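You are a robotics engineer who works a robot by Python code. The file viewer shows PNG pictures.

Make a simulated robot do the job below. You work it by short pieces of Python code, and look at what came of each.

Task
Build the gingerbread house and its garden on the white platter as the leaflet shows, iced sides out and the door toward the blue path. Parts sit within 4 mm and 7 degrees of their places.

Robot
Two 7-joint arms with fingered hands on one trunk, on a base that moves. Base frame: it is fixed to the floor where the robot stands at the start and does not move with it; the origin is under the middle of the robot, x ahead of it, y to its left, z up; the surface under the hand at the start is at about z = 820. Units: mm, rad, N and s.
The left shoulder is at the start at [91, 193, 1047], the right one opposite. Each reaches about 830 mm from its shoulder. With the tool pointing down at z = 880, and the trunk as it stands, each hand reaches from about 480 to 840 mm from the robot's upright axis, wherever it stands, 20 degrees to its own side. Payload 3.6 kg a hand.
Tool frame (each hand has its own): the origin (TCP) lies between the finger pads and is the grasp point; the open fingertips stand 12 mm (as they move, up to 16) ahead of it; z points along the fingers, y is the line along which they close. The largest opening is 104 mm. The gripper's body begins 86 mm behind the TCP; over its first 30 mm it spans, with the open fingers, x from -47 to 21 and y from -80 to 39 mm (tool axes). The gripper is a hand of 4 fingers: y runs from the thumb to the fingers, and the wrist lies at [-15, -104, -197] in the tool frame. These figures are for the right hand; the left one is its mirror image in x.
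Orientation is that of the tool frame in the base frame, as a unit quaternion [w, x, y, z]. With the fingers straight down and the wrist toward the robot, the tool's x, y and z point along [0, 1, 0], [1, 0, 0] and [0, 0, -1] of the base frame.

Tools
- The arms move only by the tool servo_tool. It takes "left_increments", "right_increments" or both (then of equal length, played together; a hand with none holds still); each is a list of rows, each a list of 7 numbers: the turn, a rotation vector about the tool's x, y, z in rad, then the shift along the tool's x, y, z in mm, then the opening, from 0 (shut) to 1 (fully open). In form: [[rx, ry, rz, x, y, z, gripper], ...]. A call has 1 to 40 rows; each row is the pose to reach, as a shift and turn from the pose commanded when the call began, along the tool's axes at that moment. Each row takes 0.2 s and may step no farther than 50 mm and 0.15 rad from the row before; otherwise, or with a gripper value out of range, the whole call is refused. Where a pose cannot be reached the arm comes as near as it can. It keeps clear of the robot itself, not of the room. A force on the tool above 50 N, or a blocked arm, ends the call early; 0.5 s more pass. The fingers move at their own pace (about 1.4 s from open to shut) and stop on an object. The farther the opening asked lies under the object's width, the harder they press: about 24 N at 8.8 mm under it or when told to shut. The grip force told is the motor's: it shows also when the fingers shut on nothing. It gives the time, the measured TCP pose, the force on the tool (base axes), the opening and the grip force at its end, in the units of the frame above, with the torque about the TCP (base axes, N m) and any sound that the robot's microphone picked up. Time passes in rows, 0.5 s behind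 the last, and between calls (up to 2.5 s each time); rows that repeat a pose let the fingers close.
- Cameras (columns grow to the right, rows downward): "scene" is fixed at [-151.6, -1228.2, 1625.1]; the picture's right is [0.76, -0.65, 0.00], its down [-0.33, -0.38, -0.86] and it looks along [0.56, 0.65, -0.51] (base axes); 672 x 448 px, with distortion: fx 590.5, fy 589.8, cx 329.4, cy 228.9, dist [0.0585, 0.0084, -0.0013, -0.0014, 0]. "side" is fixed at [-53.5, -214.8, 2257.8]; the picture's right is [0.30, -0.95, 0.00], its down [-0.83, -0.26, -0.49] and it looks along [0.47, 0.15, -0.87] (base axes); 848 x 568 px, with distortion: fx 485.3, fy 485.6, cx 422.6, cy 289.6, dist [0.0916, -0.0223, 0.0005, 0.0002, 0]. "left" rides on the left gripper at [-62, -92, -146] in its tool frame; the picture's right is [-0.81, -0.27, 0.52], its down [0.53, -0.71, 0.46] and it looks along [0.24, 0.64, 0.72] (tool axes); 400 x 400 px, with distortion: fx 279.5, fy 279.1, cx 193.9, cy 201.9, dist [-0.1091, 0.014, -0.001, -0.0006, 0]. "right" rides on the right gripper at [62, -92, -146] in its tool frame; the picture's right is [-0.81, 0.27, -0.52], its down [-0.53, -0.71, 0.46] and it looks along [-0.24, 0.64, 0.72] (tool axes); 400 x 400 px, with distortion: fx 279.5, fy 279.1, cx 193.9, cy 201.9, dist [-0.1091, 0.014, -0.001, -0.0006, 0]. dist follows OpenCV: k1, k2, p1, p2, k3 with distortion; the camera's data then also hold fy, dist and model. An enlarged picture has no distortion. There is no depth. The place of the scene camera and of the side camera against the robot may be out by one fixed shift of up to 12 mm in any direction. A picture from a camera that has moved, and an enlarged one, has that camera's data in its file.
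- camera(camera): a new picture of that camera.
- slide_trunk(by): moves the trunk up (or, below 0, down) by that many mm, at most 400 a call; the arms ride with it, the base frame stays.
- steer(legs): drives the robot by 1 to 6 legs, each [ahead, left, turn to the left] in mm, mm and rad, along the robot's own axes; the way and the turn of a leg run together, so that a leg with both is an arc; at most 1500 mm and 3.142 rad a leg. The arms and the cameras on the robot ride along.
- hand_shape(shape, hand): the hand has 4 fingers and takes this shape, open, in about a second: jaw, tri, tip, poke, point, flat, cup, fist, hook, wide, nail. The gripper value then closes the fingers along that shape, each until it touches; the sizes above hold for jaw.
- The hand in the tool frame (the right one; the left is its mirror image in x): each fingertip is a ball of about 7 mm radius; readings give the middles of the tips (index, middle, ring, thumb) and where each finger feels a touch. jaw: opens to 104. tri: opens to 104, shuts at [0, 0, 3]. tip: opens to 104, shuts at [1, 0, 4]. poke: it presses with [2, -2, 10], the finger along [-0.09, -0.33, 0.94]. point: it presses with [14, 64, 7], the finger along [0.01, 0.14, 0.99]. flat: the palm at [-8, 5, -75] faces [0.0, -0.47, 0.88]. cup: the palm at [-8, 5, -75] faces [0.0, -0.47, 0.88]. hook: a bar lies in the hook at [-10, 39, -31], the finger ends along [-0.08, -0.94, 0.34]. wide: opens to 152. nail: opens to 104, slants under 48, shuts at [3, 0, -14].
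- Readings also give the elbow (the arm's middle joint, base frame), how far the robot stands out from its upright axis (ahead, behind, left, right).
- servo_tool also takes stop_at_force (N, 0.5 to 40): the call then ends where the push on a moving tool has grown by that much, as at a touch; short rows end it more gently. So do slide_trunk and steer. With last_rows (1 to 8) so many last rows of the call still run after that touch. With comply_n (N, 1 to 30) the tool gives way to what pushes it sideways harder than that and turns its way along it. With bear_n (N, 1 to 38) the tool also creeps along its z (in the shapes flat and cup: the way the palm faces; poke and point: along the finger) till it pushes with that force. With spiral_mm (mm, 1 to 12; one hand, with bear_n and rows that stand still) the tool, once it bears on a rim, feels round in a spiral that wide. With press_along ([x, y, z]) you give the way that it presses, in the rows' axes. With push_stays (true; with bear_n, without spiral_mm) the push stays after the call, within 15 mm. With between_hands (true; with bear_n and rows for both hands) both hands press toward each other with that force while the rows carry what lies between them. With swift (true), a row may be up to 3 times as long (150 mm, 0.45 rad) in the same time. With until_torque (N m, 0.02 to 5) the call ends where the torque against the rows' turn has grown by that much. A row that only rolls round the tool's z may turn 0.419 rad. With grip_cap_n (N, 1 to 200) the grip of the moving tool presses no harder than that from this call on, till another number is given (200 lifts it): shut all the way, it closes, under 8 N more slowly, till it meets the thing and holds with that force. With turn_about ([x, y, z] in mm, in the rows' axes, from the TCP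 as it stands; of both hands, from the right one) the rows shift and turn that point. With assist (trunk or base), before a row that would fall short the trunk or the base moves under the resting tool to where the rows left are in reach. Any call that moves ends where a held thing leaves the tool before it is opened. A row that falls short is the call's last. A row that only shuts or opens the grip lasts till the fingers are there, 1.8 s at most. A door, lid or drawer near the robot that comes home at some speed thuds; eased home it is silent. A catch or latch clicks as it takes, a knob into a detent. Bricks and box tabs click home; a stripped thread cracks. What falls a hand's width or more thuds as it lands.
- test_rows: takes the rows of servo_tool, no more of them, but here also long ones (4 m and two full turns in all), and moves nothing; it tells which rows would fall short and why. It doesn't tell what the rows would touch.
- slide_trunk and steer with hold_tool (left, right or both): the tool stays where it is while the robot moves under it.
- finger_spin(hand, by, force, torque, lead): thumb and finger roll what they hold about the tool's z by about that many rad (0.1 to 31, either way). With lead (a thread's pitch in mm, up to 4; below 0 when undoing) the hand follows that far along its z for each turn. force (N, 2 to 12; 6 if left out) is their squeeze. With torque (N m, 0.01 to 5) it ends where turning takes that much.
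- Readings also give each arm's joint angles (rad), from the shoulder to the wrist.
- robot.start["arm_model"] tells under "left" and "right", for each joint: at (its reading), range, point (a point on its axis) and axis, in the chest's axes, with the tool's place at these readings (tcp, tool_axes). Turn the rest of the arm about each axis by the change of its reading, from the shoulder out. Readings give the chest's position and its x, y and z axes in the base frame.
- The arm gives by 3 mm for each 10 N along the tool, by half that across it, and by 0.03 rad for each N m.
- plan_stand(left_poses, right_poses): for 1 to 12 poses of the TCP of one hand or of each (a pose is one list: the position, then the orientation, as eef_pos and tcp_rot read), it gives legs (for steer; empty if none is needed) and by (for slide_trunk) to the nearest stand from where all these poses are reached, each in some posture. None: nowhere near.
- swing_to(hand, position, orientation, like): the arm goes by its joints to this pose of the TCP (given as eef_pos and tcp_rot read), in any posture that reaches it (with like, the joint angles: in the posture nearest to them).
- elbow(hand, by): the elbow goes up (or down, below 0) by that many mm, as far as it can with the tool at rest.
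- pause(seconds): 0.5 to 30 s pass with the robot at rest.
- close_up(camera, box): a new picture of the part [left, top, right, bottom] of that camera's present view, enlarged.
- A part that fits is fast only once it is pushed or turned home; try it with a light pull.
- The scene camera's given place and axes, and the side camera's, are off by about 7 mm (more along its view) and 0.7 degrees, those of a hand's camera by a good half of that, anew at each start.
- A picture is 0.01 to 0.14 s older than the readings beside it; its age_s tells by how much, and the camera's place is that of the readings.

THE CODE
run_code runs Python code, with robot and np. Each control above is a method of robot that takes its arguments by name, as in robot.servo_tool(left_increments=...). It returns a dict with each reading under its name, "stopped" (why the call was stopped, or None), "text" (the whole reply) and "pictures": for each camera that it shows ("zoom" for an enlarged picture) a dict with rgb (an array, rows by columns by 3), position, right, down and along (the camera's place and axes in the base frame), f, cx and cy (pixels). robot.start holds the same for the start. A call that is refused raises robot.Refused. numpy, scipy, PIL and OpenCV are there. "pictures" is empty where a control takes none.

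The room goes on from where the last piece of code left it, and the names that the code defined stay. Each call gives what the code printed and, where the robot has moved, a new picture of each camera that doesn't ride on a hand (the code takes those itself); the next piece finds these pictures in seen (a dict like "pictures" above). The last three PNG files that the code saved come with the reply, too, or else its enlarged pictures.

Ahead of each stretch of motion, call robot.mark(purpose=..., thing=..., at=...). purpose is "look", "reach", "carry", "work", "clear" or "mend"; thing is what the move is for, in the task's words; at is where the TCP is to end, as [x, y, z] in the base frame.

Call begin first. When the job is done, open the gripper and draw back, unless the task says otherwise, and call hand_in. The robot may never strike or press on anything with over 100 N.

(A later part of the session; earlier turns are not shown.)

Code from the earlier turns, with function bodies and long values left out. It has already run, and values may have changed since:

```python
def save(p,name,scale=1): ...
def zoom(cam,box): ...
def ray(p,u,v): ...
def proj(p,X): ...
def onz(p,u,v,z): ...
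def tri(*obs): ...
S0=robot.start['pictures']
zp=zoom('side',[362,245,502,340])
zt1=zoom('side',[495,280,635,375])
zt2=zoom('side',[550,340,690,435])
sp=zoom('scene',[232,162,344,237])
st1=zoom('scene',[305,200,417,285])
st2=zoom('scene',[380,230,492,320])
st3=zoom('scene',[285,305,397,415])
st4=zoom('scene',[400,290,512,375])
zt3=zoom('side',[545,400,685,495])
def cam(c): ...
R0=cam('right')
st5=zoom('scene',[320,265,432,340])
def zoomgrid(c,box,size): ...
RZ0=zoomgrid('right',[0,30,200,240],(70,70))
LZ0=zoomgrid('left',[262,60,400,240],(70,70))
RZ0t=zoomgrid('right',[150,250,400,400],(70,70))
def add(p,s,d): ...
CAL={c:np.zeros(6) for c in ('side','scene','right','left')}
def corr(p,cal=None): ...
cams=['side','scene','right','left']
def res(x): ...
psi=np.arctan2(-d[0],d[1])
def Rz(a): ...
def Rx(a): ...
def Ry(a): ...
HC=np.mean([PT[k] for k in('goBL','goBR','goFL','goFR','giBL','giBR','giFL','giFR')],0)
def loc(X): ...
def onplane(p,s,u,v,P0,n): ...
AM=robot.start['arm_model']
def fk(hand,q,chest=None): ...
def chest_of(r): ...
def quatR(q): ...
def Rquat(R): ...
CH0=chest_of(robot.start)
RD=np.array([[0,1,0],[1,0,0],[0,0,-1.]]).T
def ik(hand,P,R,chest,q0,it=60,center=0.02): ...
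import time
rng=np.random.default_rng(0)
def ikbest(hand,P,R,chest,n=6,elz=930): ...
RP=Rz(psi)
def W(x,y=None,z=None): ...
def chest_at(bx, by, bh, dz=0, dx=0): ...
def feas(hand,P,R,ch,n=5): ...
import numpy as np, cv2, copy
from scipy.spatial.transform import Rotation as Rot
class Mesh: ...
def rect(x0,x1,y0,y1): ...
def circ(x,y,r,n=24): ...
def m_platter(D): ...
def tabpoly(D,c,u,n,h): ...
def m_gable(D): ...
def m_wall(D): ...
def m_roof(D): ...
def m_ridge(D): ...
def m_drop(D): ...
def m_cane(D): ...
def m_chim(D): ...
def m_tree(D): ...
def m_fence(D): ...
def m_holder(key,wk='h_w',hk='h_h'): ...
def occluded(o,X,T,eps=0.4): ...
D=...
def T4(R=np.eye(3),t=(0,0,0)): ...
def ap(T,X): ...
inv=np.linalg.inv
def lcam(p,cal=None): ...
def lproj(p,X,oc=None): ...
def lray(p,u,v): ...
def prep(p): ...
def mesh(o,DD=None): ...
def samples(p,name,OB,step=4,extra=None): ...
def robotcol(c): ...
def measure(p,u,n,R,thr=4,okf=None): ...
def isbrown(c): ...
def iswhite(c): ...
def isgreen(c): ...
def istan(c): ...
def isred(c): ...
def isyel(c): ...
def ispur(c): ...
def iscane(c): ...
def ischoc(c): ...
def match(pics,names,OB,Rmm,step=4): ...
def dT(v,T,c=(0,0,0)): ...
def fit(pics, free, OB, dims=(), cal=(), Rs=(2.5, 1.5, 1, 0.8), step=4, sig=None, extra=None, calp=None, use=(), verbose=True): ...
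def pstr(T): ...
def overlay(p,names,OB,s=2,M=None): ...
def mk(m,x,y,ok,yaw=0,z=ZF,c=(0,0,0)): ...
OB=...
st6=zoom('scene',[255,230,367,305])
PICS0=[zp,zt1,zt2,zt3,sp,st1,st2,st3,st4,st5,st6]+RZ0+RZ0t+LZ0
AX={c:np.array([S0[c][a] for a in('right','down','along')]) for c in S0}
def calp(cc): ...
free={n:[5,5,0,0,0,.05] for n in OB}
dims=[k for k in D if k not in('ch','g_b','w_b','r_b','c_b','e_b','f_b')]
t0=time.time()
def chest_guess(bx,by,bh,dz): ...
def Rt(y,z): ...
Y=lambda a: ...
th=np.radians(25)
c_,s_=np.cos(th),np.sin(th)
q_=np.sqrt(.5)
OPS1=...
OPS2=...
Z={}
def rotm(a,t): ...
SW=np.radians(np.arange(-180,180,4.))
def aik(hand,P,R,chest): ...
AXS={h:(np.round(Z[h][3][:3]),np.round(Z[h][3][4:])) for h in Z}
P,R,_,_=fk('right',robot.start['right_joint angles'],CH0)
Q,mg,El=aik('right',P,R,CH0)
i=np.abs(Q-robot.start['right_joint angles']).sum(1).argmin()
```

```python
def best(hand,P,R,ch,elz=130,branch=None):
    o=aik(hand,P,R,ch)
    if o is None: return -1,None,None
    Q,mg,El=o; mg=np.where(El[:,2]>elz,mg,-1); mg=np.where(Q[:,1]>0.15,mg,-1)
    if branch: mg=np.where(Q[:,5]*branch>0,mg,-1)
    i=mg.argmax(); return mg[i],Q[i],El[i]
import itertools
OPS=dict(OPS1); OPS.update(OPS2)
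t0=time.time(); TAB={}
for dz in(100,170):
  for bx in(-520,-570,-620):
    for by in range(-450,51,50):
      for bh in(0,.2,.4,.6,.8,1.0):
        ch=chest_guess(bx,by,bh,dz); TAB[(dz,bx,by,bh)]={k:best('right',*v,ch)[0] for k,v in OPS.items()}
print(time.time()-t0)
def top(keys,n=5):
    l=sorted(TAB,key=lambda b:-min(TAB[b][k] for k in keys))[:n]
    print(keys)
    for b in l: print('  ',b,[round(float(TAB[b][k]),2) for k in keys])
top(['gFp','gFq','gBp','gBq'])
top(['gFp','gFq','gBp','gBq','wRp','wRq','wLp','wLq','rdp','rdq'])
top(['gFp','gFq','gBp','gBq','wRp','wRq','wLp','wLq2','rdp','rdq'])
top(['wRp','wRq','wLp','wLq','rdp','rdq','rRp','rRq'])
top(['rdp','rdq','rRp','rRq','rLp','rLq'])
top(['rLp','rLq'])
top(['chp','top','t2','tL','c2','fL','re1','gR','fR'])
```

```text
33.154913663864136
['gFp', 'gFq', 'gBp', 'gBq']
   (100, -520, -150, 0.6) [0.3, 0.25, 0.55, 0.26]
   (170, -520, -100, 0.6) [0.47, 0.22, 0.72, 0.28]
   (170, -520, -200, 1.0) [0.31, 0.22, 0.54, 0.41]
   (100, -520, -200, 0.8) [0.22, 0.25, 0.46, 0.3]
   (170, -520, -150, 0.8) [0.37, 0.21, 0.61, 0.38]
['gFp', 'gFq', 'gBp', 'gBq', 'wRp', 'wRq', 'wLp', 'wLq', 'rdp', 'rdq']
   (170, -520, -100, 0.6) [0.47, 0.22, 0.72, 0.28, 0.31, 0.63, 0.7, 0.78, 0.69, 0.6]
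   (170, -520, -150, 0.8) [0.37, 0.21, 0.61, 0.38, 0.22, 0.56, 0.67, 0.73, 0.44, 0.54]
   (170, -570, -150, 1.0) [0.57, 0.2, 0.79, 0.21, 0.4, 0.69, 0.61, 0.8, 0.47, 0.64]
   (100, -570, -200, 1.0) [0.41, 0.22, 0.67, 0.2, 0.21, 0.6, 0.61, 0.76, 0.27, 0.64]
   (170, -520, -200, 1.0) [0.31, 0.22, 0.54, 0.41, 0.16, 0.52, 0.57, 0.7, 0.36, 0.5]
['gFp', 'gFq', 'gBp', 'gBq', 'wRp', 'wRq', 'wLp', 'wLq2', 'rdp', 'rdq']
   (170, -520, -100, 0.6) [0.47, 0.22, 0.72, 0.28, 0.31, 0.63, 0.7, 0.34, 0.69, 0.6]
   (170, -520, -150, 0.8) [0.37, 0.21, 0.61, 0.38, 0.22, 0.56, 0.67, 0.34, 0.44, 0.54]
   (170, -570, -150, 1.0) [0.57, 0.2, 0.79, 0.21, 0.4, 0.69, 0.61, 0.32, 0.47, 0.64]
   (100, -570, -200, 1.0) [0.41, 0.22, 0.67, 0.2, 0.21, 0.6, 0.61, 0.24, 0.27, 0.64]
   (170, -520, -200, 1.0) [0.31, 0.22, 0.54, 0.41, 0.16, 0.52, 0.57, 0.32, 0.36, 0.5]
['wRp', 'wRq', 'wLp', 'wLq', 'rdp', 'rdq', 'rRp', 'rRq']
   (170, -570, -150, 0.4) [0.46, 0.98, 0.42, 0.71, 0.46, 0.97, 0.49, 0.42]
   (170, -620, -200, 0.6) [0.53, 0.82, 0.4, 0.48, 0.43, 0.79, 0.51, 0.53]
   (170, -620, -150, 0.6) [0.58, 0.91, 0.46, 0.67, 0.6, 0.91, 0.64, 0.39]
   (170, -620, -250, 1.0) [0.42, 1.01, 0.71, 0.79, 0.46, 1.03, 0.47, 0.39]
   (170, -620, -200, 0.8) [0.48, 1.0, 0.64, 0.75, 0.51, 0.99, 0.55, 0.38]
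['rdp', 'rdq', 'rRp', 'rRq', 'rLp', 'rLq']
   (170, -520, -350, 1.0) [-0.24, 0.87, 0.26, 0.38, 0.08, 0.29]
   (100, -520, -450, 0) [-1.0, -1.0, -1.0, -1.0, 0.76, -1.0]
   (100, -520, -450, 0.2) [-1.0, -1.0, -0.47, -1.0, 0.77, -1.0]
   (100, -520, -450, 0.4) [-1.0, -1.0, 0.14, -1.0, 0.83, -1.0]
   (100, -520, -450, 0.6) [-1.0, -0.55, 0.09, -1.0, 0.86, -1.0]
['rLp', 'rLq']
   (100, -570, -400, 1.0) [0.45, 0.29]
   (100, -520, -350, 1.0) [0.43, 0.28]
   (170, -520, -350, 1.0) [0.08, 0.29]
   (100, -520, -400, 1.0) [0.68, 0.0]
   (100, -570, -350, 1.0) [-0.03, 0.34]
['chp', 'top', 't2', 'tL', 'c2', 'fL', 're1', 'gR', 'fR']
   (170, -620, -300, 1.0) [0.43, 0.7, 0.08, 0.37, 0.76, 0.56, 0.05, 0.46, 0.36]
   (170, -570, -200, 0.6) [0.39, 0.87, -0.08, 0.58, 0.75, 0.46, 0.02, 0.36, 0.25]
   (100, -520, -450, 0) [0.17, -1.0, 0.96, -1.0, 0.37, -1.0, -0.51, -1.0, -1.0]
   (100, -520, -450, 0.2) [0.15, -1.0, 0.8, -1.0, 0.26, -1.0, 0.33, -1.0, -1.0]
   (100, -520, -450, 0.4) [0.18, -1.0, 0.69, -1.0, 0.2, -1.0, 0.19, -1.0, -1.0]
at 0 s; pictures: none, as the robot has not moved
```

```python
LAST={}
LOG=[]
def upd(r,show=True,hand='right'):
    LAST.update({k:v for k,v in r.items() if k!='pictures'}); LOG.append(dict(LAST))
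    if show:
        T=tcp(hand); print('t=%.1f'%r['clock'],'STOP:'+str(r['stopped']) if r['stopped'] else '',tstr(T),'F',RP.T@np.array(r[hand+'_contact_force']),'M',np.round(RP.T@np.array(r[hand+'_ft_torque']),2).tolist(),'w',r[hand+'_gripper_width'],'gf',r[hand+'_grip_force'])
    return r
def tcp(hand='right',r=None):
    r=r or LAST; return T4(RP.T@quatR(r[hand+'_tcp_rot']),loc(r[hand+'_eef_pos']))
def tstr(T): return pstr(T@T4(RD.T))
def mark(p,thing,at): robot.mark(purpose=p,thing=thing,at=[float(v) for v in W(at)])
mark('reach','front gable with the door',[58.9,-360.5,68])
r=upd(robot.slide_trunk(by=170)); print(r['text'])
r=upd(robot.hand_shape(shape='tri',hand='right')); print(r['text'])
```

```text
t=2.6  [-250.8 -222.2 365.3 | yaw 13.6 p 0.4 r 0.1] F [-0.8 -0.6 -0.1] M [0.01, -0.01, -0.01] w 103.4 gf 0.0
clock: 2.6
left_eef_pos: [537.4, 264.1, 1243.8]
left_tcp_rot: [0.0, 0.707, 0.707, -0.002]
left_contact_force: [0.9, -0.9, 0.9]
left_ft_torque: [0.02, -0.02, -0.02]
left_gripper_width: 103.8
left_grip_force: 0.1
left_shape: jaw
left_fingertips: [[-6.2, 57.4, 3.0], [11.0, 59.7, 4.3], [28.2, 60.5, -0.1], [-0.1, -58.2, 1.9]]
left_joint angles: [1.869, 0.737, -0.546, 1.672, 1.023, -2.009, 0.522]
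left_elbow: [304.7, 390.6, 1206.2]
right_eef_pos: [446.7, -164.9, 1209.8]
right_tcp_rot: [-0.003, 0.707, 0.708, -0.002]
right_contact_force: [-0.9, -0.4, -0.1]
right_ft_torque: [0.01, -0.01, -0.01]
right_gripper_width: 103.4
right_grip_force: 0.0
right_shape: jaw
right_fingertips: [[5.8, 58.2, 3.3], [-11.3, 59.1, 3.6], [-27.0, 59.1, -0.1], [0.4, -59.3, 2.6]]
right_joint angles: [2.032, 0.831, -0.878, 2.117, -1.806, 1.955, -2.039]
right_elbow: [285.6, -408.3, 1242.1]
trunk travel left (down, up): [-445.0, 91.0]
robot x, y, heading: [-2.3, -0.7, -0.001]
stands out: [613.0, 260.0, 469.0, 482.0]
chest position: [41.8, -0.0, 1220.0]
chest axes: [[0.9127, 0.0, -0.4087], [0.0, 1.0, 0.0], [0.4087, 0.0, 0.9127]]
t=3.5  [-251.7 -222.5 367.0 | yaw 13.6 p 0.3 r 0.0] F [0.5 0.6 0.4] M [0.0, -0.02, 0.04] w 102.2 gf 0.0
clock: 3.5
left_eef_pos: [537.6, 264.2, 1243.7]
left_tcp_rot: [0.001, 0.707, 0.707, -0.001]
left_contact_force: [0.4, -0.4, 0.2]
left_ft_torque: [-0.02, -0.01, 0.01]
left_gripper_width: 103.8
left_grip_force: 0.0
left_shape: jaw
left_fingertips: [[-6.2, 57.4, 3.0], [11.0, 59.7, 4.3], [28.2, 60.5, -0.1], [-0.1, -58.2, 1.9]]
left_joint angles: [1.871, 0.737, -0.546, 1.672, 1.023, -2.009, 0.522]
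left_elbow: [304.7, 390.6, 1206.2]
right_eef_pos: [445.8, -165.0, 1211.5]
right_tcp_rot: [-0.002, 0.707, 0.708, -0.002]
right_contact_force: [0.6, 0.5, 0.4]
right_ft_torque: [0.0, -0.02, 0.04]
right_gripper_width: 102.2
right_grip_force: 0.0
right_shape: tri
right_fingertips: [[9.0, 58.0, 3.2], [-8.7, 58.7, 4.4], [-25.9, -7.2, -50.5], [0.4, -59.3, 2.6]]
right_joint angles: [2.033, 0.833, -0.878, 2.119, -1.806, 1.955, -2.039]
right_elbow: [283.8, -406.8, 1241.1]
trunk travel left (down, up): [-445.0, 91.0]
robot x, y, heading: [-2.3, -0.7, -0.001]
stands out: [613.0, 260.0, 469.0, 483.0]
chest position: [41.6, -0.0, 1220.0]
chest axes: [[0.9128, 0.0, -0.4084], [0.0, 1.0, 0.0], [0.4084, 0.0, 0.9128]]
at 4 s; pictures: scene, side
```

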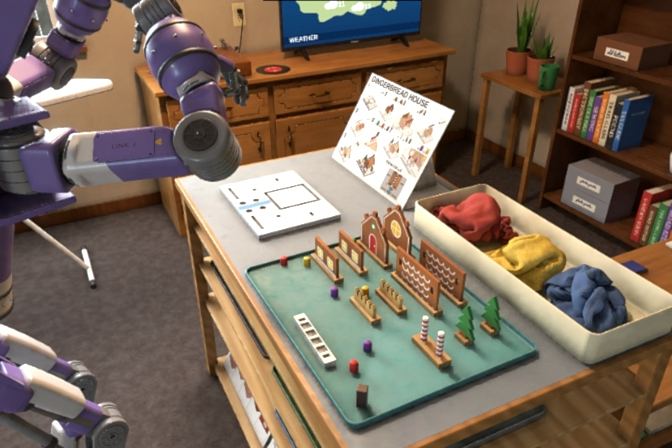

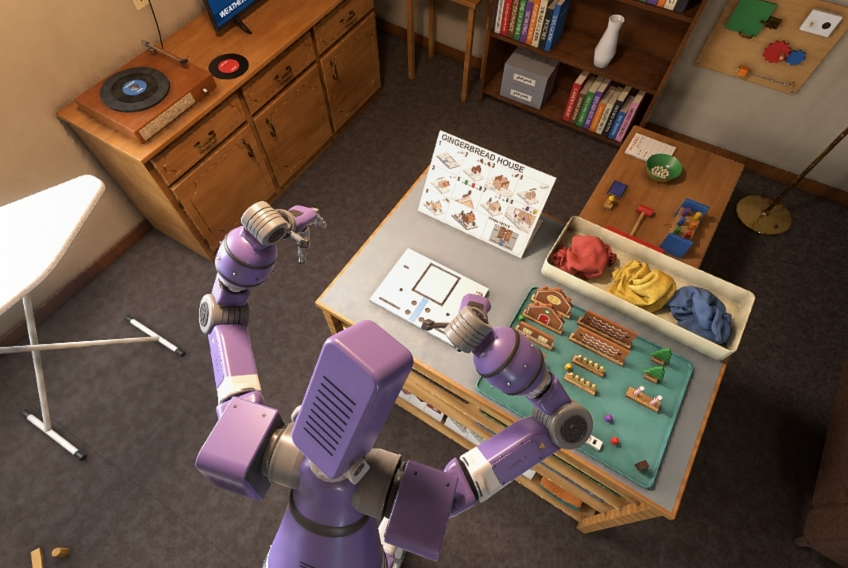

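```python
sc=seen['scene']; sc['cam']='scene'
for y in(-130,-150): print(onplane(sc,1,128,432,np.array([0,y,0.]),np.array([0,1.,0])))
def shot(c):
    p=cam(c); p['cam']=c; return p
SZ={'side':(141,95),'scene':(112,75),'right':(67,67),'left':(67,67)}
def look(c,X,mag=6,base=None,maxn=12):
    # zoom pictures that cover local points X
    b=base or shot(c); u=lproj(b,np.array(X,float)); o,A=lcam(b); u=u[((np.array(X)-o)@A[:,2]>20)]; h,w=b['rgb'].shape[:2]
    u=u[(u[:,0]>-30)&(u[:,0]<w+30)&(u[:,1]>-30)&(u[:,1]<h+30)]
    if len(u)==0: return []
    u=np.clip(u,0,[w,h]); sw,sh=SZ[c][0]*6/mag,SZ[c][1]*6/mag; out=[]; m=0.07*sw
    while len(u) and len(out)<maxn:
        bestb=None
        cand=u if len(u)<60 else u[rng.choice(len(u),60,replace=False)]
        ext=u[np.argmax(np.linalg.norm(u-u.mean(0),axis=1))]
        for fx in np.linspace(0,1,7):
            for fy in np.linspace(0,1,7):
                l=ext[0]-m-fx*(sw-2*m); t=ext[1]-m-fy*(sh-2*m); k=(u[:,0]>=l+m-.01)&(u[:,0]<=l+sw-m+.01)&(u[:,1]>=t+m-.01)&(u[:,1]<=t+sh-m+.01)
                if bestb is None or k.sum()>bestb.sum(): bestb=k
        cen=(u[bestb].min(0)+u[bestb].max(0))/2; l=float(np.clip(cen[0]-sw/2,0,w-sw)); t=float(np.clip(cen[1]-sh/2,0,h-sh))
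        z=zoom(c,[round(l),round(t),round(l+sw),round(t+sh)]); z['cam']=c; out.append(z); u=u[~bestb]
    return out
def pts_of(names,n=150):
    X=[]
    for nm in names:
        s=mesh(OB[nm]).seg; L=np.linalg.norm(s[:,1]-s[:,0],axis=1); i=rng.choice(len(s),n,p=L/L.sum()); t=rng.random((n,1)); X.append(ap(OB[nm]['T'],s[i,0]*t+s[i,1]*(1-t)))
    return np.concatenate(X)
R1=shot('right'); L1=shot('left')
for p,r in((R0,robot.start),(R1,LAST)):
    A=np.array([p['right'],p['down'],p['along']]).T; Rr=quatR(r['right_tcp_rot']); print(Rr.T@(p['position']-r['right_eef_pos']),(Rr.T@A).round(3).tolist())
    P,Rf,_,_=fk('right',r['right_joint angles'],chest_of(r)); print('  fk',Rf.T@(p['position']-P),(Rf.T@A).round(3).tolist())
RZ1=look('right',pts_of(['plat','f1','f2','hc','rd','t1']),base=R1,maxn=20); LZ1=look('left',pts_of(['plat']),base=L1)
print(len(RZ1),len(LZ1))
save(np.hstack([overlay(R1,list(OB),OB),overlay(L1,list(OB),OB)]),'a.png')
```

```text
[ 123. -130.  451.]
[ 117.9 -150.   472.3]
[  61.2  -91.4 -147.5] [[-0.811, -0.532, -0.244], [0.276, -0.715, 0.643], [-0.516, 0.454, 0.726]]
  fk [  62.1  -92.9 -147.5] [[-0.811, -0.533, -0.242], [0.277, -0.713, 0.644], [-0.516, 0.455, 0.726]]
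[  62.2  -90.9 -148.1] [[-0.81, -0.533, -0.245], [0.275, -0.715, 0.643], [-0.518, 0.454, 0.725]]
  fk [  62.8  -91.3 -148.4] [[-0.81, -0.534, -0.243], [0.277, -0.713, 0.644], [-0.518, 0.454, 0.725]]
11 7
at 4 s; pictures: a.png
```

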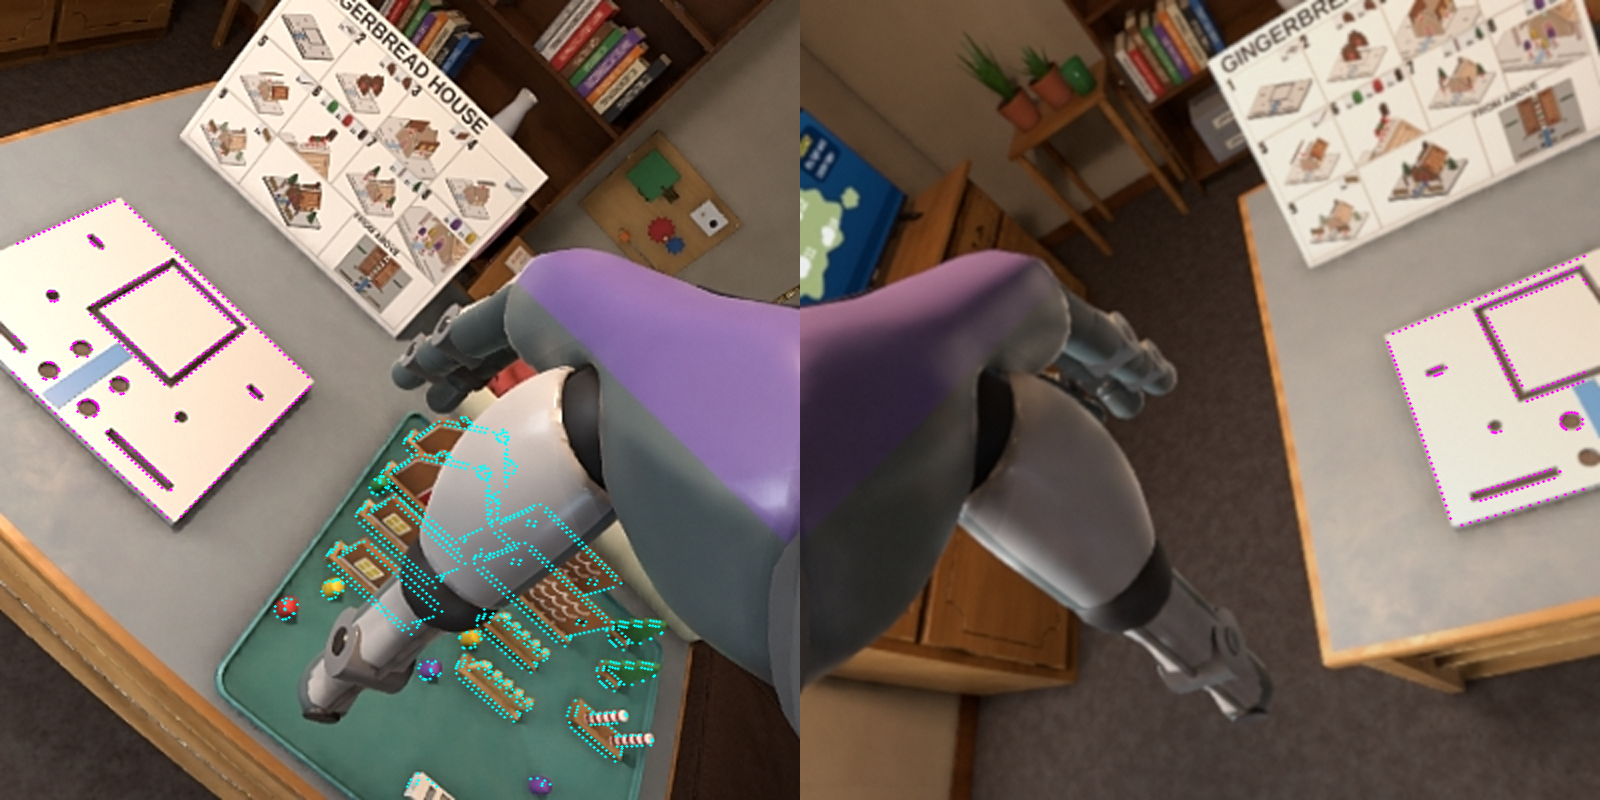

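```python
NSTOP=[0]
def tag(pics,c):
    NSTOP[0]+=1; k='%s%d'%(c,NSTOP[0]); CAL[k]=CAL[c].copy()
    for p in pics: p['cam']=k
    return k
def stopprior(keys,s=1.):
    return lambda cc: np.concatenate([(cc[k]-CAL[k.rstrip('0123456789')])/np.array([.003]*3+[1.]*3)/s for k in keys])
kr=tag(RZ1,'right'); kl=tag(LZ1,'left')
M=fit(RZ1+LZ1,{},OB,cal=[kr,kl],calp=stopprior([kr,kl],3),use=['plat','f1','f2','hf1','hf2','hc','rd','t1'],Rs=(4,2,1,.8))
for k in(kr,kl,'right','left'): print(k,np.degrees(CAL[k][:3]).round(2).tolist(),CAL[k][3:])
def chest_now():
    cp,cR=chest_of(LAST); return loc(cp),RP.T@cR
for k in('gFp','gFq'): print(k,best('right',*OPS[k],chest_now())[:2])
from scipy.interpolate import PchipInterpolator
def path(T0,wps,v=42,w=0.125,ease=2.2):
    # wps: list of (T, grip); smooth way through them, as absolute poses, one per row
    Ts=[T0]+[a for a,b in wps]; g=[wps[0][1]]+[b for a,b in wps]
    P=np.array([T[:3,3] for T in Ts]); rv=[Rot.from_matrix(Ts[i+1][:3,:3]@Ts[i][:3,:3].T).as_rotvec() for i in range(len(Ts)-1)]
    L=np.array([max(np.linalg.norm(P[i+1]-P[i])/v,np.linalg.norm(rv[i])/w,.15) for i in range(len(rv))]); s=np.r_[0,np.cumsum(L)]
    f=PchipInterpolator(s,P) if len(P)>2 else (lambda u:P[0]+np.outer(np.atleast_1d(u)/s[-1],P[1]-P[0]))
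    def at(u):
        i=min(np.searchsorted(s,u,side='right')-1,len(rv)-1); a=(u-s[i])/L[i]
        return T4(Rot.from_rotvec(rv[i]*a).as_matrix()@Ts[i][:3,:3],np.reshape(f(u),3)),g[i+1]
    uu=np.linspace(0,s[-1],400); TT=[at(u)[0] for u in uu]
    d=np.r_[0,np.cumsum([max(np.linalg.norm(TT[i+1][:3,3]-TT[i][:3,3])/v,np.linalg.norm(Rot.from_matrix(TT[i+1][:3,:3]@TT[i][:3,:3].T).as_rotvec())/w,1e-6) for i in range(399)])]
    n=int(np.ceil(d[-1]+ease-1.2-1e-6)); n=max(n,1); k=np.arange(n)+.5; sp_=np.minimum(1,np.minimum(k,n-k)/ease+.1); c=np.cumsum(sp_)/sp_.sum()*d[-1]
    return [at(np.interp(x,d,uu)) for x in c]
def rows_of(T0,pl):
    out=[]
    for T,g in pl:
        d=inv(T0)@T; out.append([float(x) for x in np.r_[Rot.from_matrix(d[:3,:3]).as_rotvec(),d[:3,3],np.clip(g,0,1)]])
    return out
CMD={'right':T4(RP.T@RD,loc([446.3,-164.9,1211.5]))}
Tg=T4(RD,[58.9,-360.5,66])
up=lambda T,z: T4(np.eye(3),[0,0,z])@T
pl=path(CMD['right'],[(up(Tg,75),.3),(up(Tg,0),.3),(up(Tg,70),.3),(T4(RD,[-59.5,0,130]),.3),(T4(RD,[-59.5,0,70]),.3)]); print(len(pl))
print(robot.test_rows(right_increments=rows_of(CMD['right'],pl))['text'])
```

```text
plat [0.4 0.2 -0.1 | yaw 0.0 p 0.0 r 0.0] sd [] {'right1': '1597/1597 0.05', 'left2': '1815/1815 0.06'}
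f1 [-70.9 -539.9 -14.5 | yaw -0.1 p 0.0 r 0.0] sd [] {'right1': '478/481 0.13'}
f2 [-6.1 -540.0 -14.5 | yaw -0.1 p 0.0 r 0.0] sd [] {'right1': '253/256 0.11'}
hf1 [-71.0 -539.7 -14.5 | yaw -0.0 p 0.0 r 0.0] sd [] {'right1': '263/263 0.08'}
hf2 [-6.2 -539.8 -14.5 | yaw -0.1 p 0.0 r 0.0] sd [] {'right1': '126/166 0.05'}
hc [-21.5 -709.1 -14.5 | yaw -0.1 p 0.0 r 0.0] sd [] {'right1': '278/279 0.05'}
rd [-209.4 -575.8 -14.5 | yaw -1.9 p 0.0 r 0.0] sd [] {'right1': '120/123 0.13'}
t1 [58.4 -709.5 -14.5 | yaw -0.3 p 0.0 r 0.0] sd [] {'right1': '232/232 0.13'}
right1 [0.17, 0.5, 0.06] [-3.6 -0.7 -4.5]
left2 [0.12, 0.02, -0.21] [-3.2  0.3 -4. ]
right [0.18, 0.61, -0.03] [-3.5 -1.3 -4.7]
left [0.12, -0.06, -0.22] [-2.7  0.  -3.9]
gFp (np.float64(0.23115089985468912), array([ 2. ,  0.5, -2.3,  0.7, -1.2,  0.6, -2.7]))
gFq (np.float64(-0.5321929501722882), array([-1.3,  3.1,  1.6,  0.9, -2.3,  1.2, -1.9]))
26
every row is in reach
right fingertips at the last pose, as now bent (base frame): [[743.0, 1.0, 912.0], [739.0, -16.0, 911.0], [672.0, -16.0, 965.0], [627.0, 20.0, 914.0]]
at 4 s; pictures: scene, side
```

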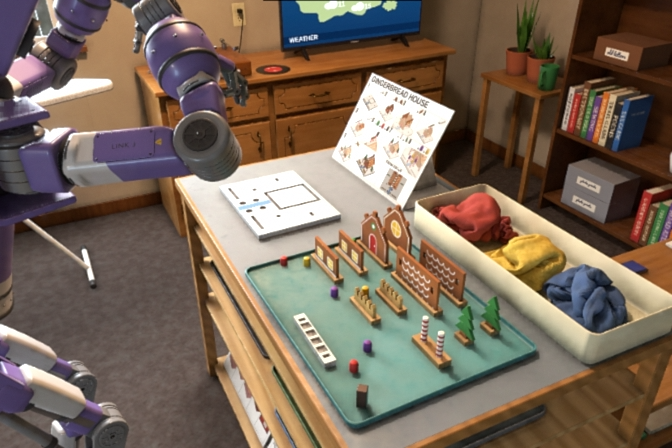

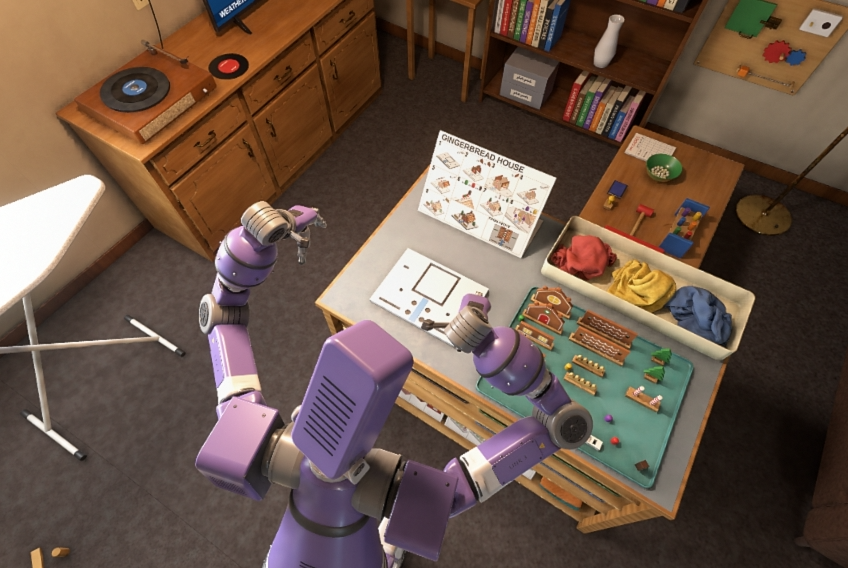

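```python
def chest_b(bx,by,bh):
    R=Rz(bh); return (np.array([bx,by,0])+R@np.array([44,0,1220.])-[0,0,HC[2]], R@Ry(0.4207))
def best(hand,P,R,ch,elz=150,branch=None):
    o=aik(hand,P,R,ch)
    if o is None: return -1,None,None
    Q,mg,El=o; mg=np.where(El[:,2]>elz,mg,-1); mg=np.where((Q[:,1]>0.0)&(Q[:,1]<1.57),mg,-1)
    if branch: mg=np.where(Q[:,5]*branch>0,mg,-1)
    i=mg.argmax(); return mg[i],Q[i],El[i]
def clear(bx,by,bh): return -268-(bx+160*np.cos(bh)+140*abs(np.sin(bh)))
OPS['gBq2']=([60,0,130],Y(180)); OPS['gFq2']=([-60,0,130],Y(0))
keys=['gFp','gFq','gFq2','gBp','gBq','gBq2','wRp','wRq','wLp','wLq','wLq2','rdp','rdq']
TAB={}
for bx in(-520,-535,-550,-570):
  for by in range(-220,-50,25):
    for bh in(.5,.6,.7,.8,.9,1.):
        if clear(bx,by,bh)<38: continue
        ch=chest_b(bx,by,bh); TAB[(bx,by,bh)]={k:best('right',*OPS[k],ch)[0] for k in keys}
top(keys,6)
b=(-525,-130,.75); print(clear(*b))
for k in keys:
    for br in(1,-1):
        m,q,e=best('right',*OPS[k],chest_b(*b),branch=br); print(k,br,round(float(m),2),None if q is None else q.round(2).tolist(),e)
```

```text
['gFp', 'gFq', 'gFq2', 'gBp', 'gBq', 'gBq2', 'wRp', 'wRq', 'wLp', 'wLq', 'wLq2', 'rdp', 'rdq']
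   (-520, -145, 0.7) [0.38, 0.28, 0.23, 0.63, 0.21, 0.27, 0.22, 0.61, 0.53, 0.8, 0.32, 0.45, 0.61]
   (-535, -195, 1.0) [0.36, 0.24, 0.19, 0.6, 0.34, 0.29, 0.2, 0.57, 0.56, 0.75, 0.3, 0.34, 0.56]
   (-535, -145, 0.8) [0.43, 0.24, 0.19, 0.68, 0.26, 0.27, 0.26, 0.62, 0.58, 0.78, 0.32, 0.43, 0.6]
   (-535, -120, 0.7) [0.48, 0.24, 0.19, 0.73, 0.18, 0.24, 0.3, 0.65, 0.56, 0.81, 0.33, 0.49, 0.63]
   (-520, -170, 0.8) [0.34, 0.28, 0.23, 0.58, 0.28, 0.29, 0.17, 0.58, 0.57, 0.78, 0.31, 0.43, 0.58]
   (-550, -195, 1.0) [0.41, 0.28, 0.22, 0.66, 0.17, 0.24, 0.24, 0.63, 0.57, 0.81, 0.3, 0.36, 0.62]
44.500354576921836
gFp 1 0.42 [2.42, 0.43, 2.08, 2.09, 2.31, 1.01, 0.98] [ -57.4 -168.5  467.8]
gFp -1 0.42 [2.42, 0.43, 2.08, 2.09, -0.83, -1.01, -2.16] [ -57.4 -168.5  467.8]
gFq 1 0.21 [2.3, 0.81, -2.32, 2.3, -2.27, 1.48, -0.76] [ -39.1 -228.6  419.1]
gFq -1 0.21 [2.3, 0.81, -2.32, 2.3, 0.87, -1.48, 2.38] [ -39.1 -228.6  419.1]
gFq2 1 0.16 [2.57, 0.78, -2.39, 2.36, -2.08, 1.43, -0.8] [ -54.9 -236.9  477.5]
gFq2 -1 0.16 [2.57, 0.78, -2.39, 2.36, 1.06, -1.43, 2.34] [ -54.9 -236.9  477.5]
gBp 1 0.57 [2.12, 0.33, 1.97, 1.85, 2.29, 1.11, 1.41] [ -53.2 -125.9  393.6]
gBp -1 0.67 [-0.47, 0.99, 0.94, 1.85, 0.86, -1.09, 0.63] [-240.6 -501.9  258.5]
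gBq 1 0.35 [2.04, 0.63, -2.18, 0.8, -0.66, 1.66, 0.75] [ -41.1 -166.1  362.9]
gBq -1 0.35 [2.04, 0.63, -2.18, 0.8, 2.49, -1.66, -2.39] [ -41.1 -166.1  362.9]
gBq2 1 0.29 [2.18, 0.65, -2.22, 0.87, -0.62, 1.72, 0.81] [ -40.7 -176.4  398.6]
gBq2 -1 0.29 [2.18, 0.65, -2.22, 0.87, 2.52, -1.72, -2.33] [ -40.7 -176.4  398.6]
wRp 1 0.26 [2.28, 0.48, 2.16, 2.26, 2.47, 1.23, 0.81] [ -46.  -172.3  428.6]
wRp -1 0.26 [2.28, 0.48, 2.16, 2.26, -0.67, -1.23, -2.34] [ -46.  -172.3  428.6]
wRq 1 0.45 [0.45, 0.83, 0.1, 1.92, -1.89, 1.36, 2.55] [-164.5 -374.8  159.8]
wRq -1 0.59 [1.69, 1.44, -1.68, 1.92, 1.7, -0.6, -0.51] [ -91.6 -406.9  343.6]
wLp 1 0.57 [1.93, 0.22, 1.97, 1.79, 1.1, 1.44, -1.14] [-66.4 -94.6 337.9]
wLp -1 0.57 [1.93, 0.22, 1.97, 1.79, -2.05, -1.44, 2.0] [-66.4 -94.6 337.9]
wLq 1 0.31 [0.82, 0.68, -0.26, 1.77, -2.07, 1.36, 2.69] [-128.6 -285.4  151.1]
wLq -1 0.75 [1.81, 1.11, -1.76, 1.77, 1.55, -0.61, -0.22] [ -48.7 -313.8  332. ]
wLq2 1 0.32 [2.07, 0.36, -2.21, 1.2, -1.31, 1.68, -0.09] [-67.7 -88.8 372.7]
wLq2 -1 0.03 [2.2, 0.23, -2.54, 1.2, 2.12, -1.5, 2.98] [-87.3 -59.8 408.7]
rdp 1 0.45 [2.3, 1.44, 1.88, 1.88, 2.04, 1.55, 0.43] [-124.1 -447.5  362.7]
rdp -1 0.32 [1.95, 1.42, 2.18, 1.88, -1.06, -1.61, -2.68] [-118.4 -440.9  349.7]
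rdq 1 0.3 [0.78, 0.68, 0.04, 1.94, -2.0, 1.66, 2.7] [-131.2 -296.   151.6]
rdq -1 0.57 [2.17, 1.32, -1.96, 1.94, 1.72, -0.73, -0.3] [ -70.6 -373.8  375. ]
at 4 s; pictures: none, as the robot has not moved
```

```python
def base_now():
    x,y,h=LAST['robot x, y, heading']; p=loc([x,y,0]); return np.array([p[0],p[1],h-psi])
def drive(bx,by,bh,**kw):
    b=base_now(); th=bh-b[2]; d=Rz(-b[2]-th/2)@[bx-b[0],by-b[1],0]/np.sinc(th/2/np.pi)
    r=upd(robot.steer(legs=[[float(d[0]),float(d[1]),float(th)]],**kw)); b2=base_now(); print('base',b2.round(3).tolist())
    if not kw.get('hold_tool'):
        CMD['right']=T4(Rz(b2[2]),[b2[0],b2[1],0])@inv(T4(Rz(b[2]),[b[0],b[1],0]))@CMD['right']
    return r
mark('reach','front gable with the door',[58.9,-360.5,73.5])
r=drive(-526,-145,.75); print(tstr(CMD['right'])); print(r['text'][r['text'].find('right_joint'):])
R2=shot('right'); save(overlay(R2,list(OB),OB),'a.png')
```

```text
t=5.7  [-87.3 40.8 368.2 | yaw 43.5 p 0.3 r -0.0] F [-0.3  0.1 -0.1] M [0.01, 0.02, 0.0] w 102.2 gf 0.0
base [-525.244, -144.998, 0.755]
[-86.2 43.4 367.0 | yaw 43.3 p 0.0 r 0.0]
right_joint angles: [2.035, 0.833, -0.876, 2.121, -1.806, 1.955, -2.039]
right_elbow: [646.8, -237.4, 1244.5]
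trunk travel left (down, up): [-443.0, 94.0]
robot x, y, heading: [197.8, -25.9, 0.52]
stands out: [613.0, 260.0, 469.0, 483.0]
chest position: [233.1, -6.3, 1219.7]
chest axes: [[0.7913, 0.4547, -0.4089], [-0.4982, 0.8671, 0.0002], [0.3546, 0.2036, 0.9126]]
at 6 s; pictures: scene, side, a.png
```

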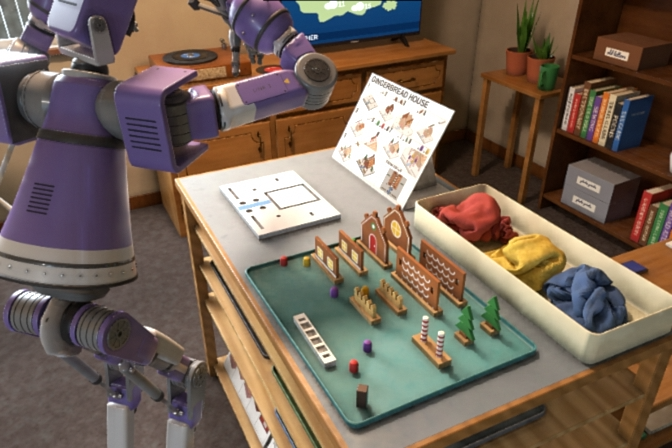

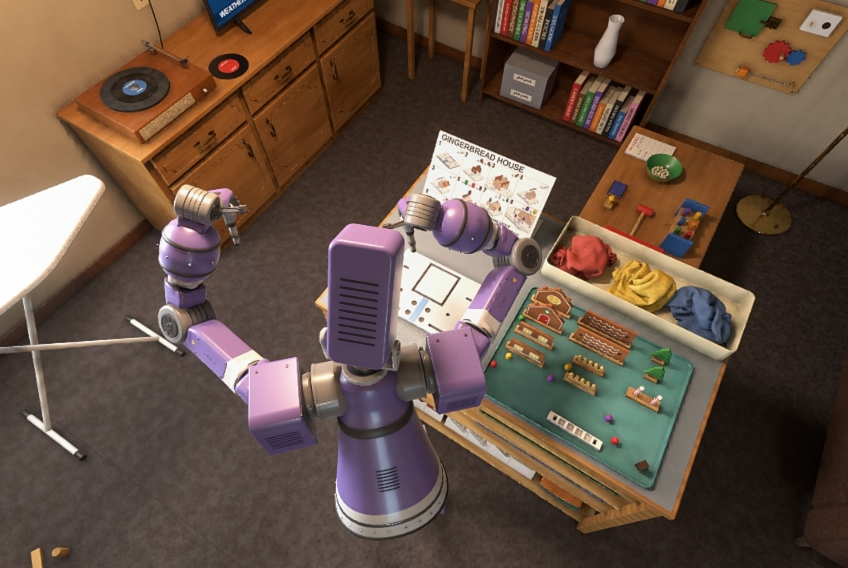

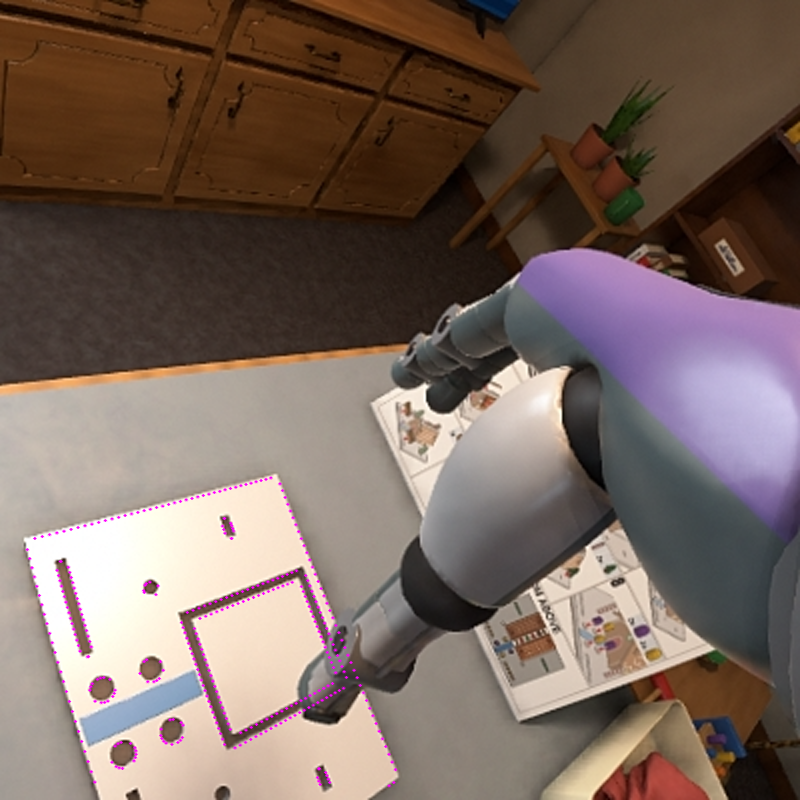

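```python
RZ2=look('right',pts_of(['plat'],300),base=R2,maxn=14); kr2=tag(RZ2,'right')
M=fit(RZ2,{},OB,cal=[kr2],calp=stopprior([kr2],3),use=['plat'],Rs=(5,3,2,1,.8)); print(np.degrees(CAL[kr2][:3]).round(2).tolist(),CAL[kr2][3:])
STOPS={'right0':RZ0+RZ0t,kr:RZ1,kr2:RZ2}
def test(wps,hand='right',**kw):
    pl=path(CMD[hand],wps,**kw); out=[]
    pl=pl if len(pl)<=40 else [pl[int(round(i))] for i in np.linspace(0,len(pl)-1,40)]
    t=robot.test_rows(**{hand+'_increments':rows_of(CMD[hand],pl)})['text']; return t.split('\n'+hand+' fingertips')[0]
def go(wps,hand='right',v=42,w=.125,ease=2.2,hold=0,show=True,pl=None,**kw):
    pl=pl or path(CMD[hand],wps,v,w,ease); pl=pl+[pl[-1]]*hold
    for i in range(0,len(pl),40):
        part=pl[i:i+40]; r=upd(robot.servo_tool(**{hand+'_increments':rows_of(CMD[hand],part)},**kw),show,hand); CMD[hand]=part[-1][0]
        if r['stopped']: print(r['text'][:400]); CMD[hand]=tcp(hand); break
    return r
Tg=T4(RD,[58.9,-360.5,73.5])
print(test([(up(Tg,70),.3),(up(Tg,0),.3),(up(Tg,70),.3),(T4(RD,[-59.5,0,130]),.3),(T4(RD,[-59.5,0,75]),.3)]))
```

```text
plat [0.4 0.2 -0.1 | yaw 0.0 p 0.0 r 0.0] sd [] {'right3': '2835/3094 0.06'}
[0.06, 0.56, -0.03] [-3.7 -0.8 -3.5]
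every row is in reach
at 6 s; pictures: scene, side, 109_zoom.png, 110_zoom.png, 111_zoom.png
```

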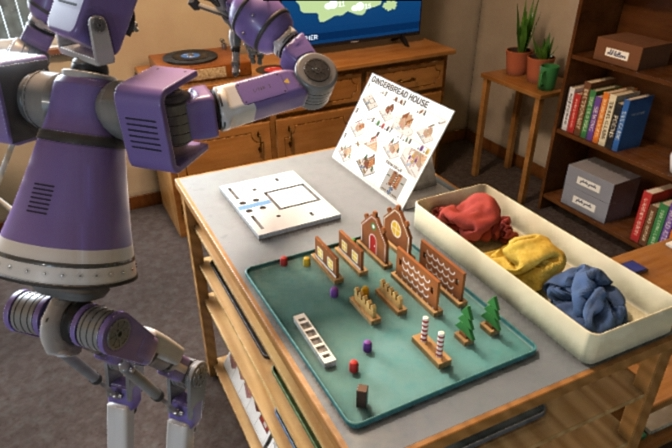

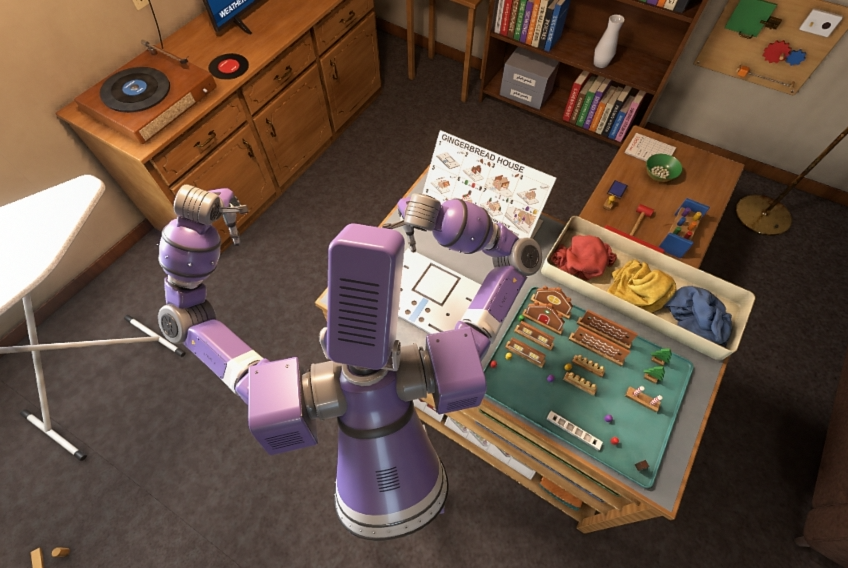

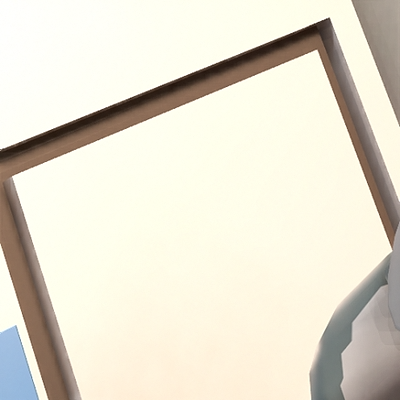

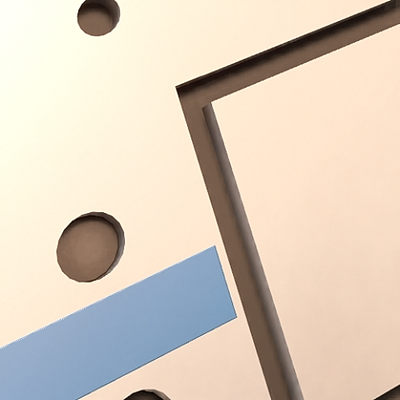

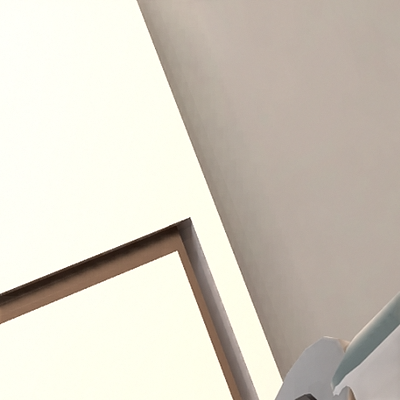

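```python
def tiny(): save(np.zeros((8,8,3),np.uint8),'n.png')
HEs=[]
def camT(p):
    A=np.array([p['right'],p['down'],p['along']],float).T; U,_,Vt=np.linalg.svd(A); return T4(RP.T@U@Vt,loc(p['position']))
def note_he(p,r=None): HEs.append(inv(tcp('right',r))@camT(p))
note_he(R0,robot.start); note_he(R1,LOG[1]); note_he(R2)
def HE(): return T4(Rot.from_matrix([h[:3,:3] for h in HEs]).mean().as_matrix(),np.mean([h[:3,3] for h in HEs],0))
def tool_of(p):  # tool pose from a picture with its stop's correction
    o,A=lcam(p); c=CAL['right']; return T4(A,o)@inv(T4(Rot.from_rotvec(c[:3]).as_matrix(),c[3:]))@inv(HE())
mark('reach','front gable with the door',Tg[:3,3])
go([(T4(Rz(.1)@RD,[45,-320,185]),.3),(up(Tg,55),.3)])
R3=shot('right'); note_he(R3); print([h[:3,3] for h in HEs]); print(tstr(tool_of(R3)),LAST['right_fingertips'],LAST['right_joint angles'])
RZ3=look('right',pts_of(['gF','w2','w1','hgF','hw2','hw1','gB','plat'],60),base=R3,mag=4,maxn=14)
save(overlay(R3,list(OB),OB),'a.png')
```

```text
t=8.9  [57.4 -366.5 127.5 | yaw -0.0 p 0.2 r -0.1] F [0.1 0.  0.1] M [0.01, -0.03, -0.02] w 31.0 gf 0.0
[array([  61.2,  -91.4, -147.5]), array([  62.2,  -90.9, -148.1]), array([  62.6,  -91.9, -147.7]), array([  62.7,  -91.1, -147.7])]
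[57.9 -365.8 127.5 | yaw 0.0 p 0.2 r -0.1] [[8.5, 23.0, 4.3], [-9.9, 23.4, 4.4], [-24.4, -6.8, -55.2], [-0.2, -23.0, 2.8]] [1.913, 2.182, -1.688, 2.157, -2.147, 0.958, -2.201]
at 9 s; pictures: scene, side, a.png
```

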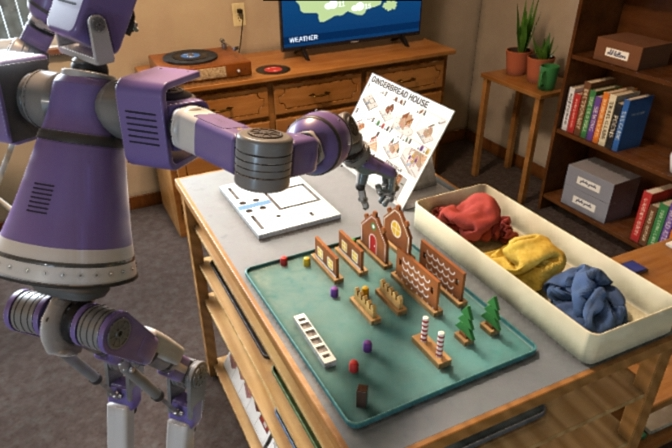

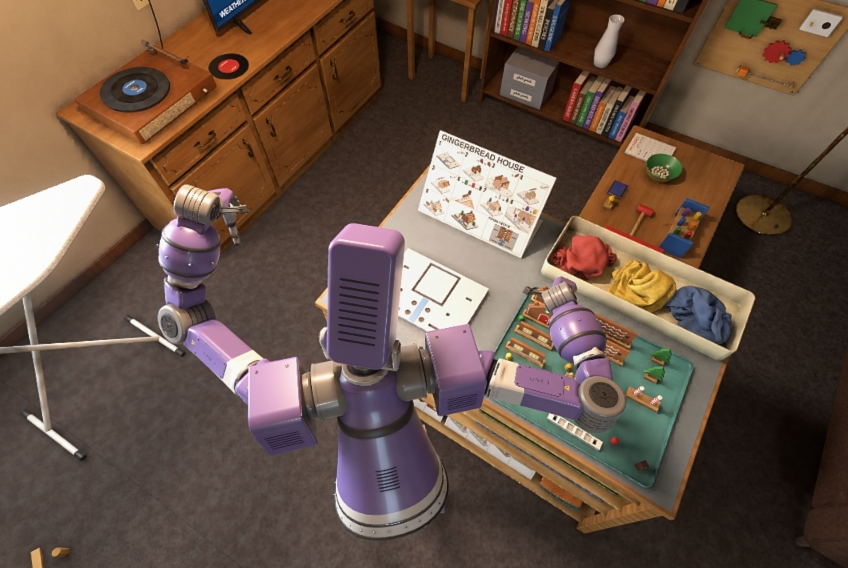

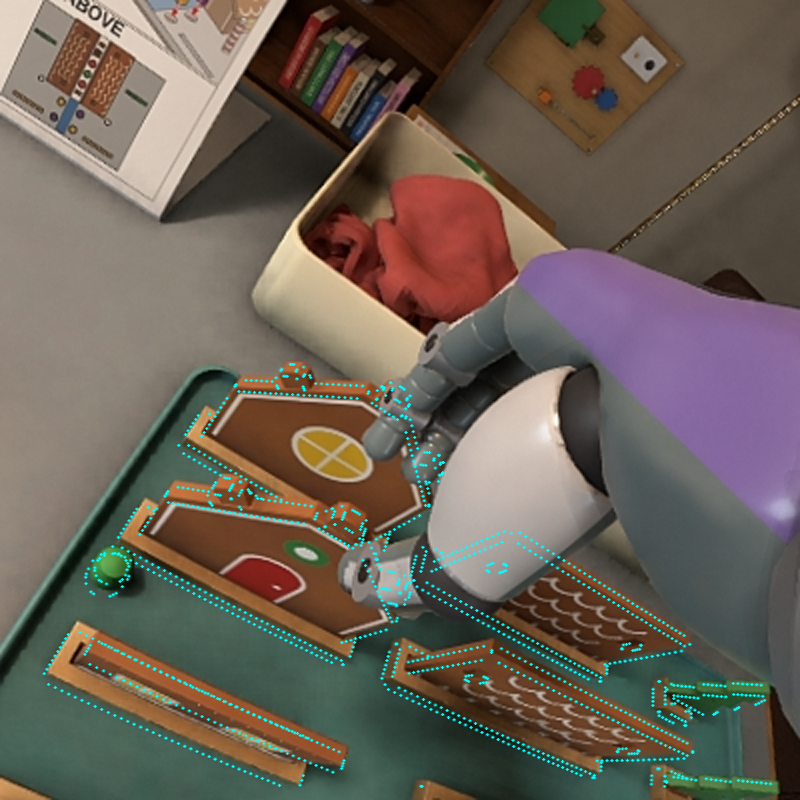

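```python
kr3=tag(RZ3+[R3],'right'); STOPS[kr3]=RZ3
use=['gF','gB','w2','hw2','hgF','hr1','r1','gr']
M=fit([R3],{},OB,cal=[kr3],calp=stopprior([kr3],5),use=use,Rs=(8,6,4,3),verbose=False)
M=fit(RZ3,{},OB,cal=[kr3],calp=stopprior([kr3],5),use=use,Rs=(3,2,1,.8)); print(np.degrees(CAL[kr3][:3]).round(2).tolist(),CAL[kr3][3:])
print(tstr(tool_of(R3)))
def tips(T,hand='right'): return ap(T,np.array(LAST[hand+'_fingertips']))
zz=look('scene',tips(tool_of(R3)))[0]; im=cv2.resize(zz['rgb'],None,fx=1.5,fy=1.5,interpolation=cv2.INTER_CUBIC)
for T,col in((tool_of(R3),(0,255,0)),(tcp(),(255,255,0))):
    for X in tips(T):
        u=(lproj(zz,X)[0]+.5)*1.5-.5; cv2.circle(im,(int(round(u[0])),int(round(u[1]))),int(7*1.5*zz['f']/np.linalg.norm(X-lcam(zz)[0])),col,1,cv2.LINE_AA)
save(np.hstack([im,overlay(R3,list(OB),OB)[128:]]),'a.png')
```

```text
gF [58.9 -360.5 -14.5 | yaw -0.0 p 0.0 r 0.0] sd [] {'right4': '619/925 0.19'}
gB [123.7 -360.6 -14.5 | yaw -0.0 p 0.0 r 0.0] sd [] {'right4': '474/701 0.17'}
w2 [-6.0 -360.8 -14.5 | yaw -0.1 p 0.0 r 0.0] sd [] {'right4': '708/708 0.04'}
hw2 [-6.1 -360.4 -14.5 | yaw -0.1 p 0.0 r 0.0] sd [] {'right4': '420/420 0.02'}
hgF [58.7 -360.4 -14.5 | yaw -0.1 p 0.0 r 0.0] sd [] {'right4': '536/571 0.03'}
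hr1 [58.5 -539.8 -14.5 | yaw -0.1 p 0.0 r 0.0] sd [] {'right4': '144/144 0.09'}
r1 [58.6 -540.0 -14.5 | yaw -0.1 p 0.0 r 0.0] sd [] {'right4': '19/19 0.06'}
gr [33.6 -298.6 -14.5 | yaw 0.0 p 0.0 r 0.0] sd [] {'right4': '226/228 0.11'}
[0.15, 0.31, -0.13] [-3.6 -0.  -7.7]
[54.7 -365.1 128.5 | yaw 0.2 p 0.4 r 0.1]
at 9 s; pictures: a.png
```

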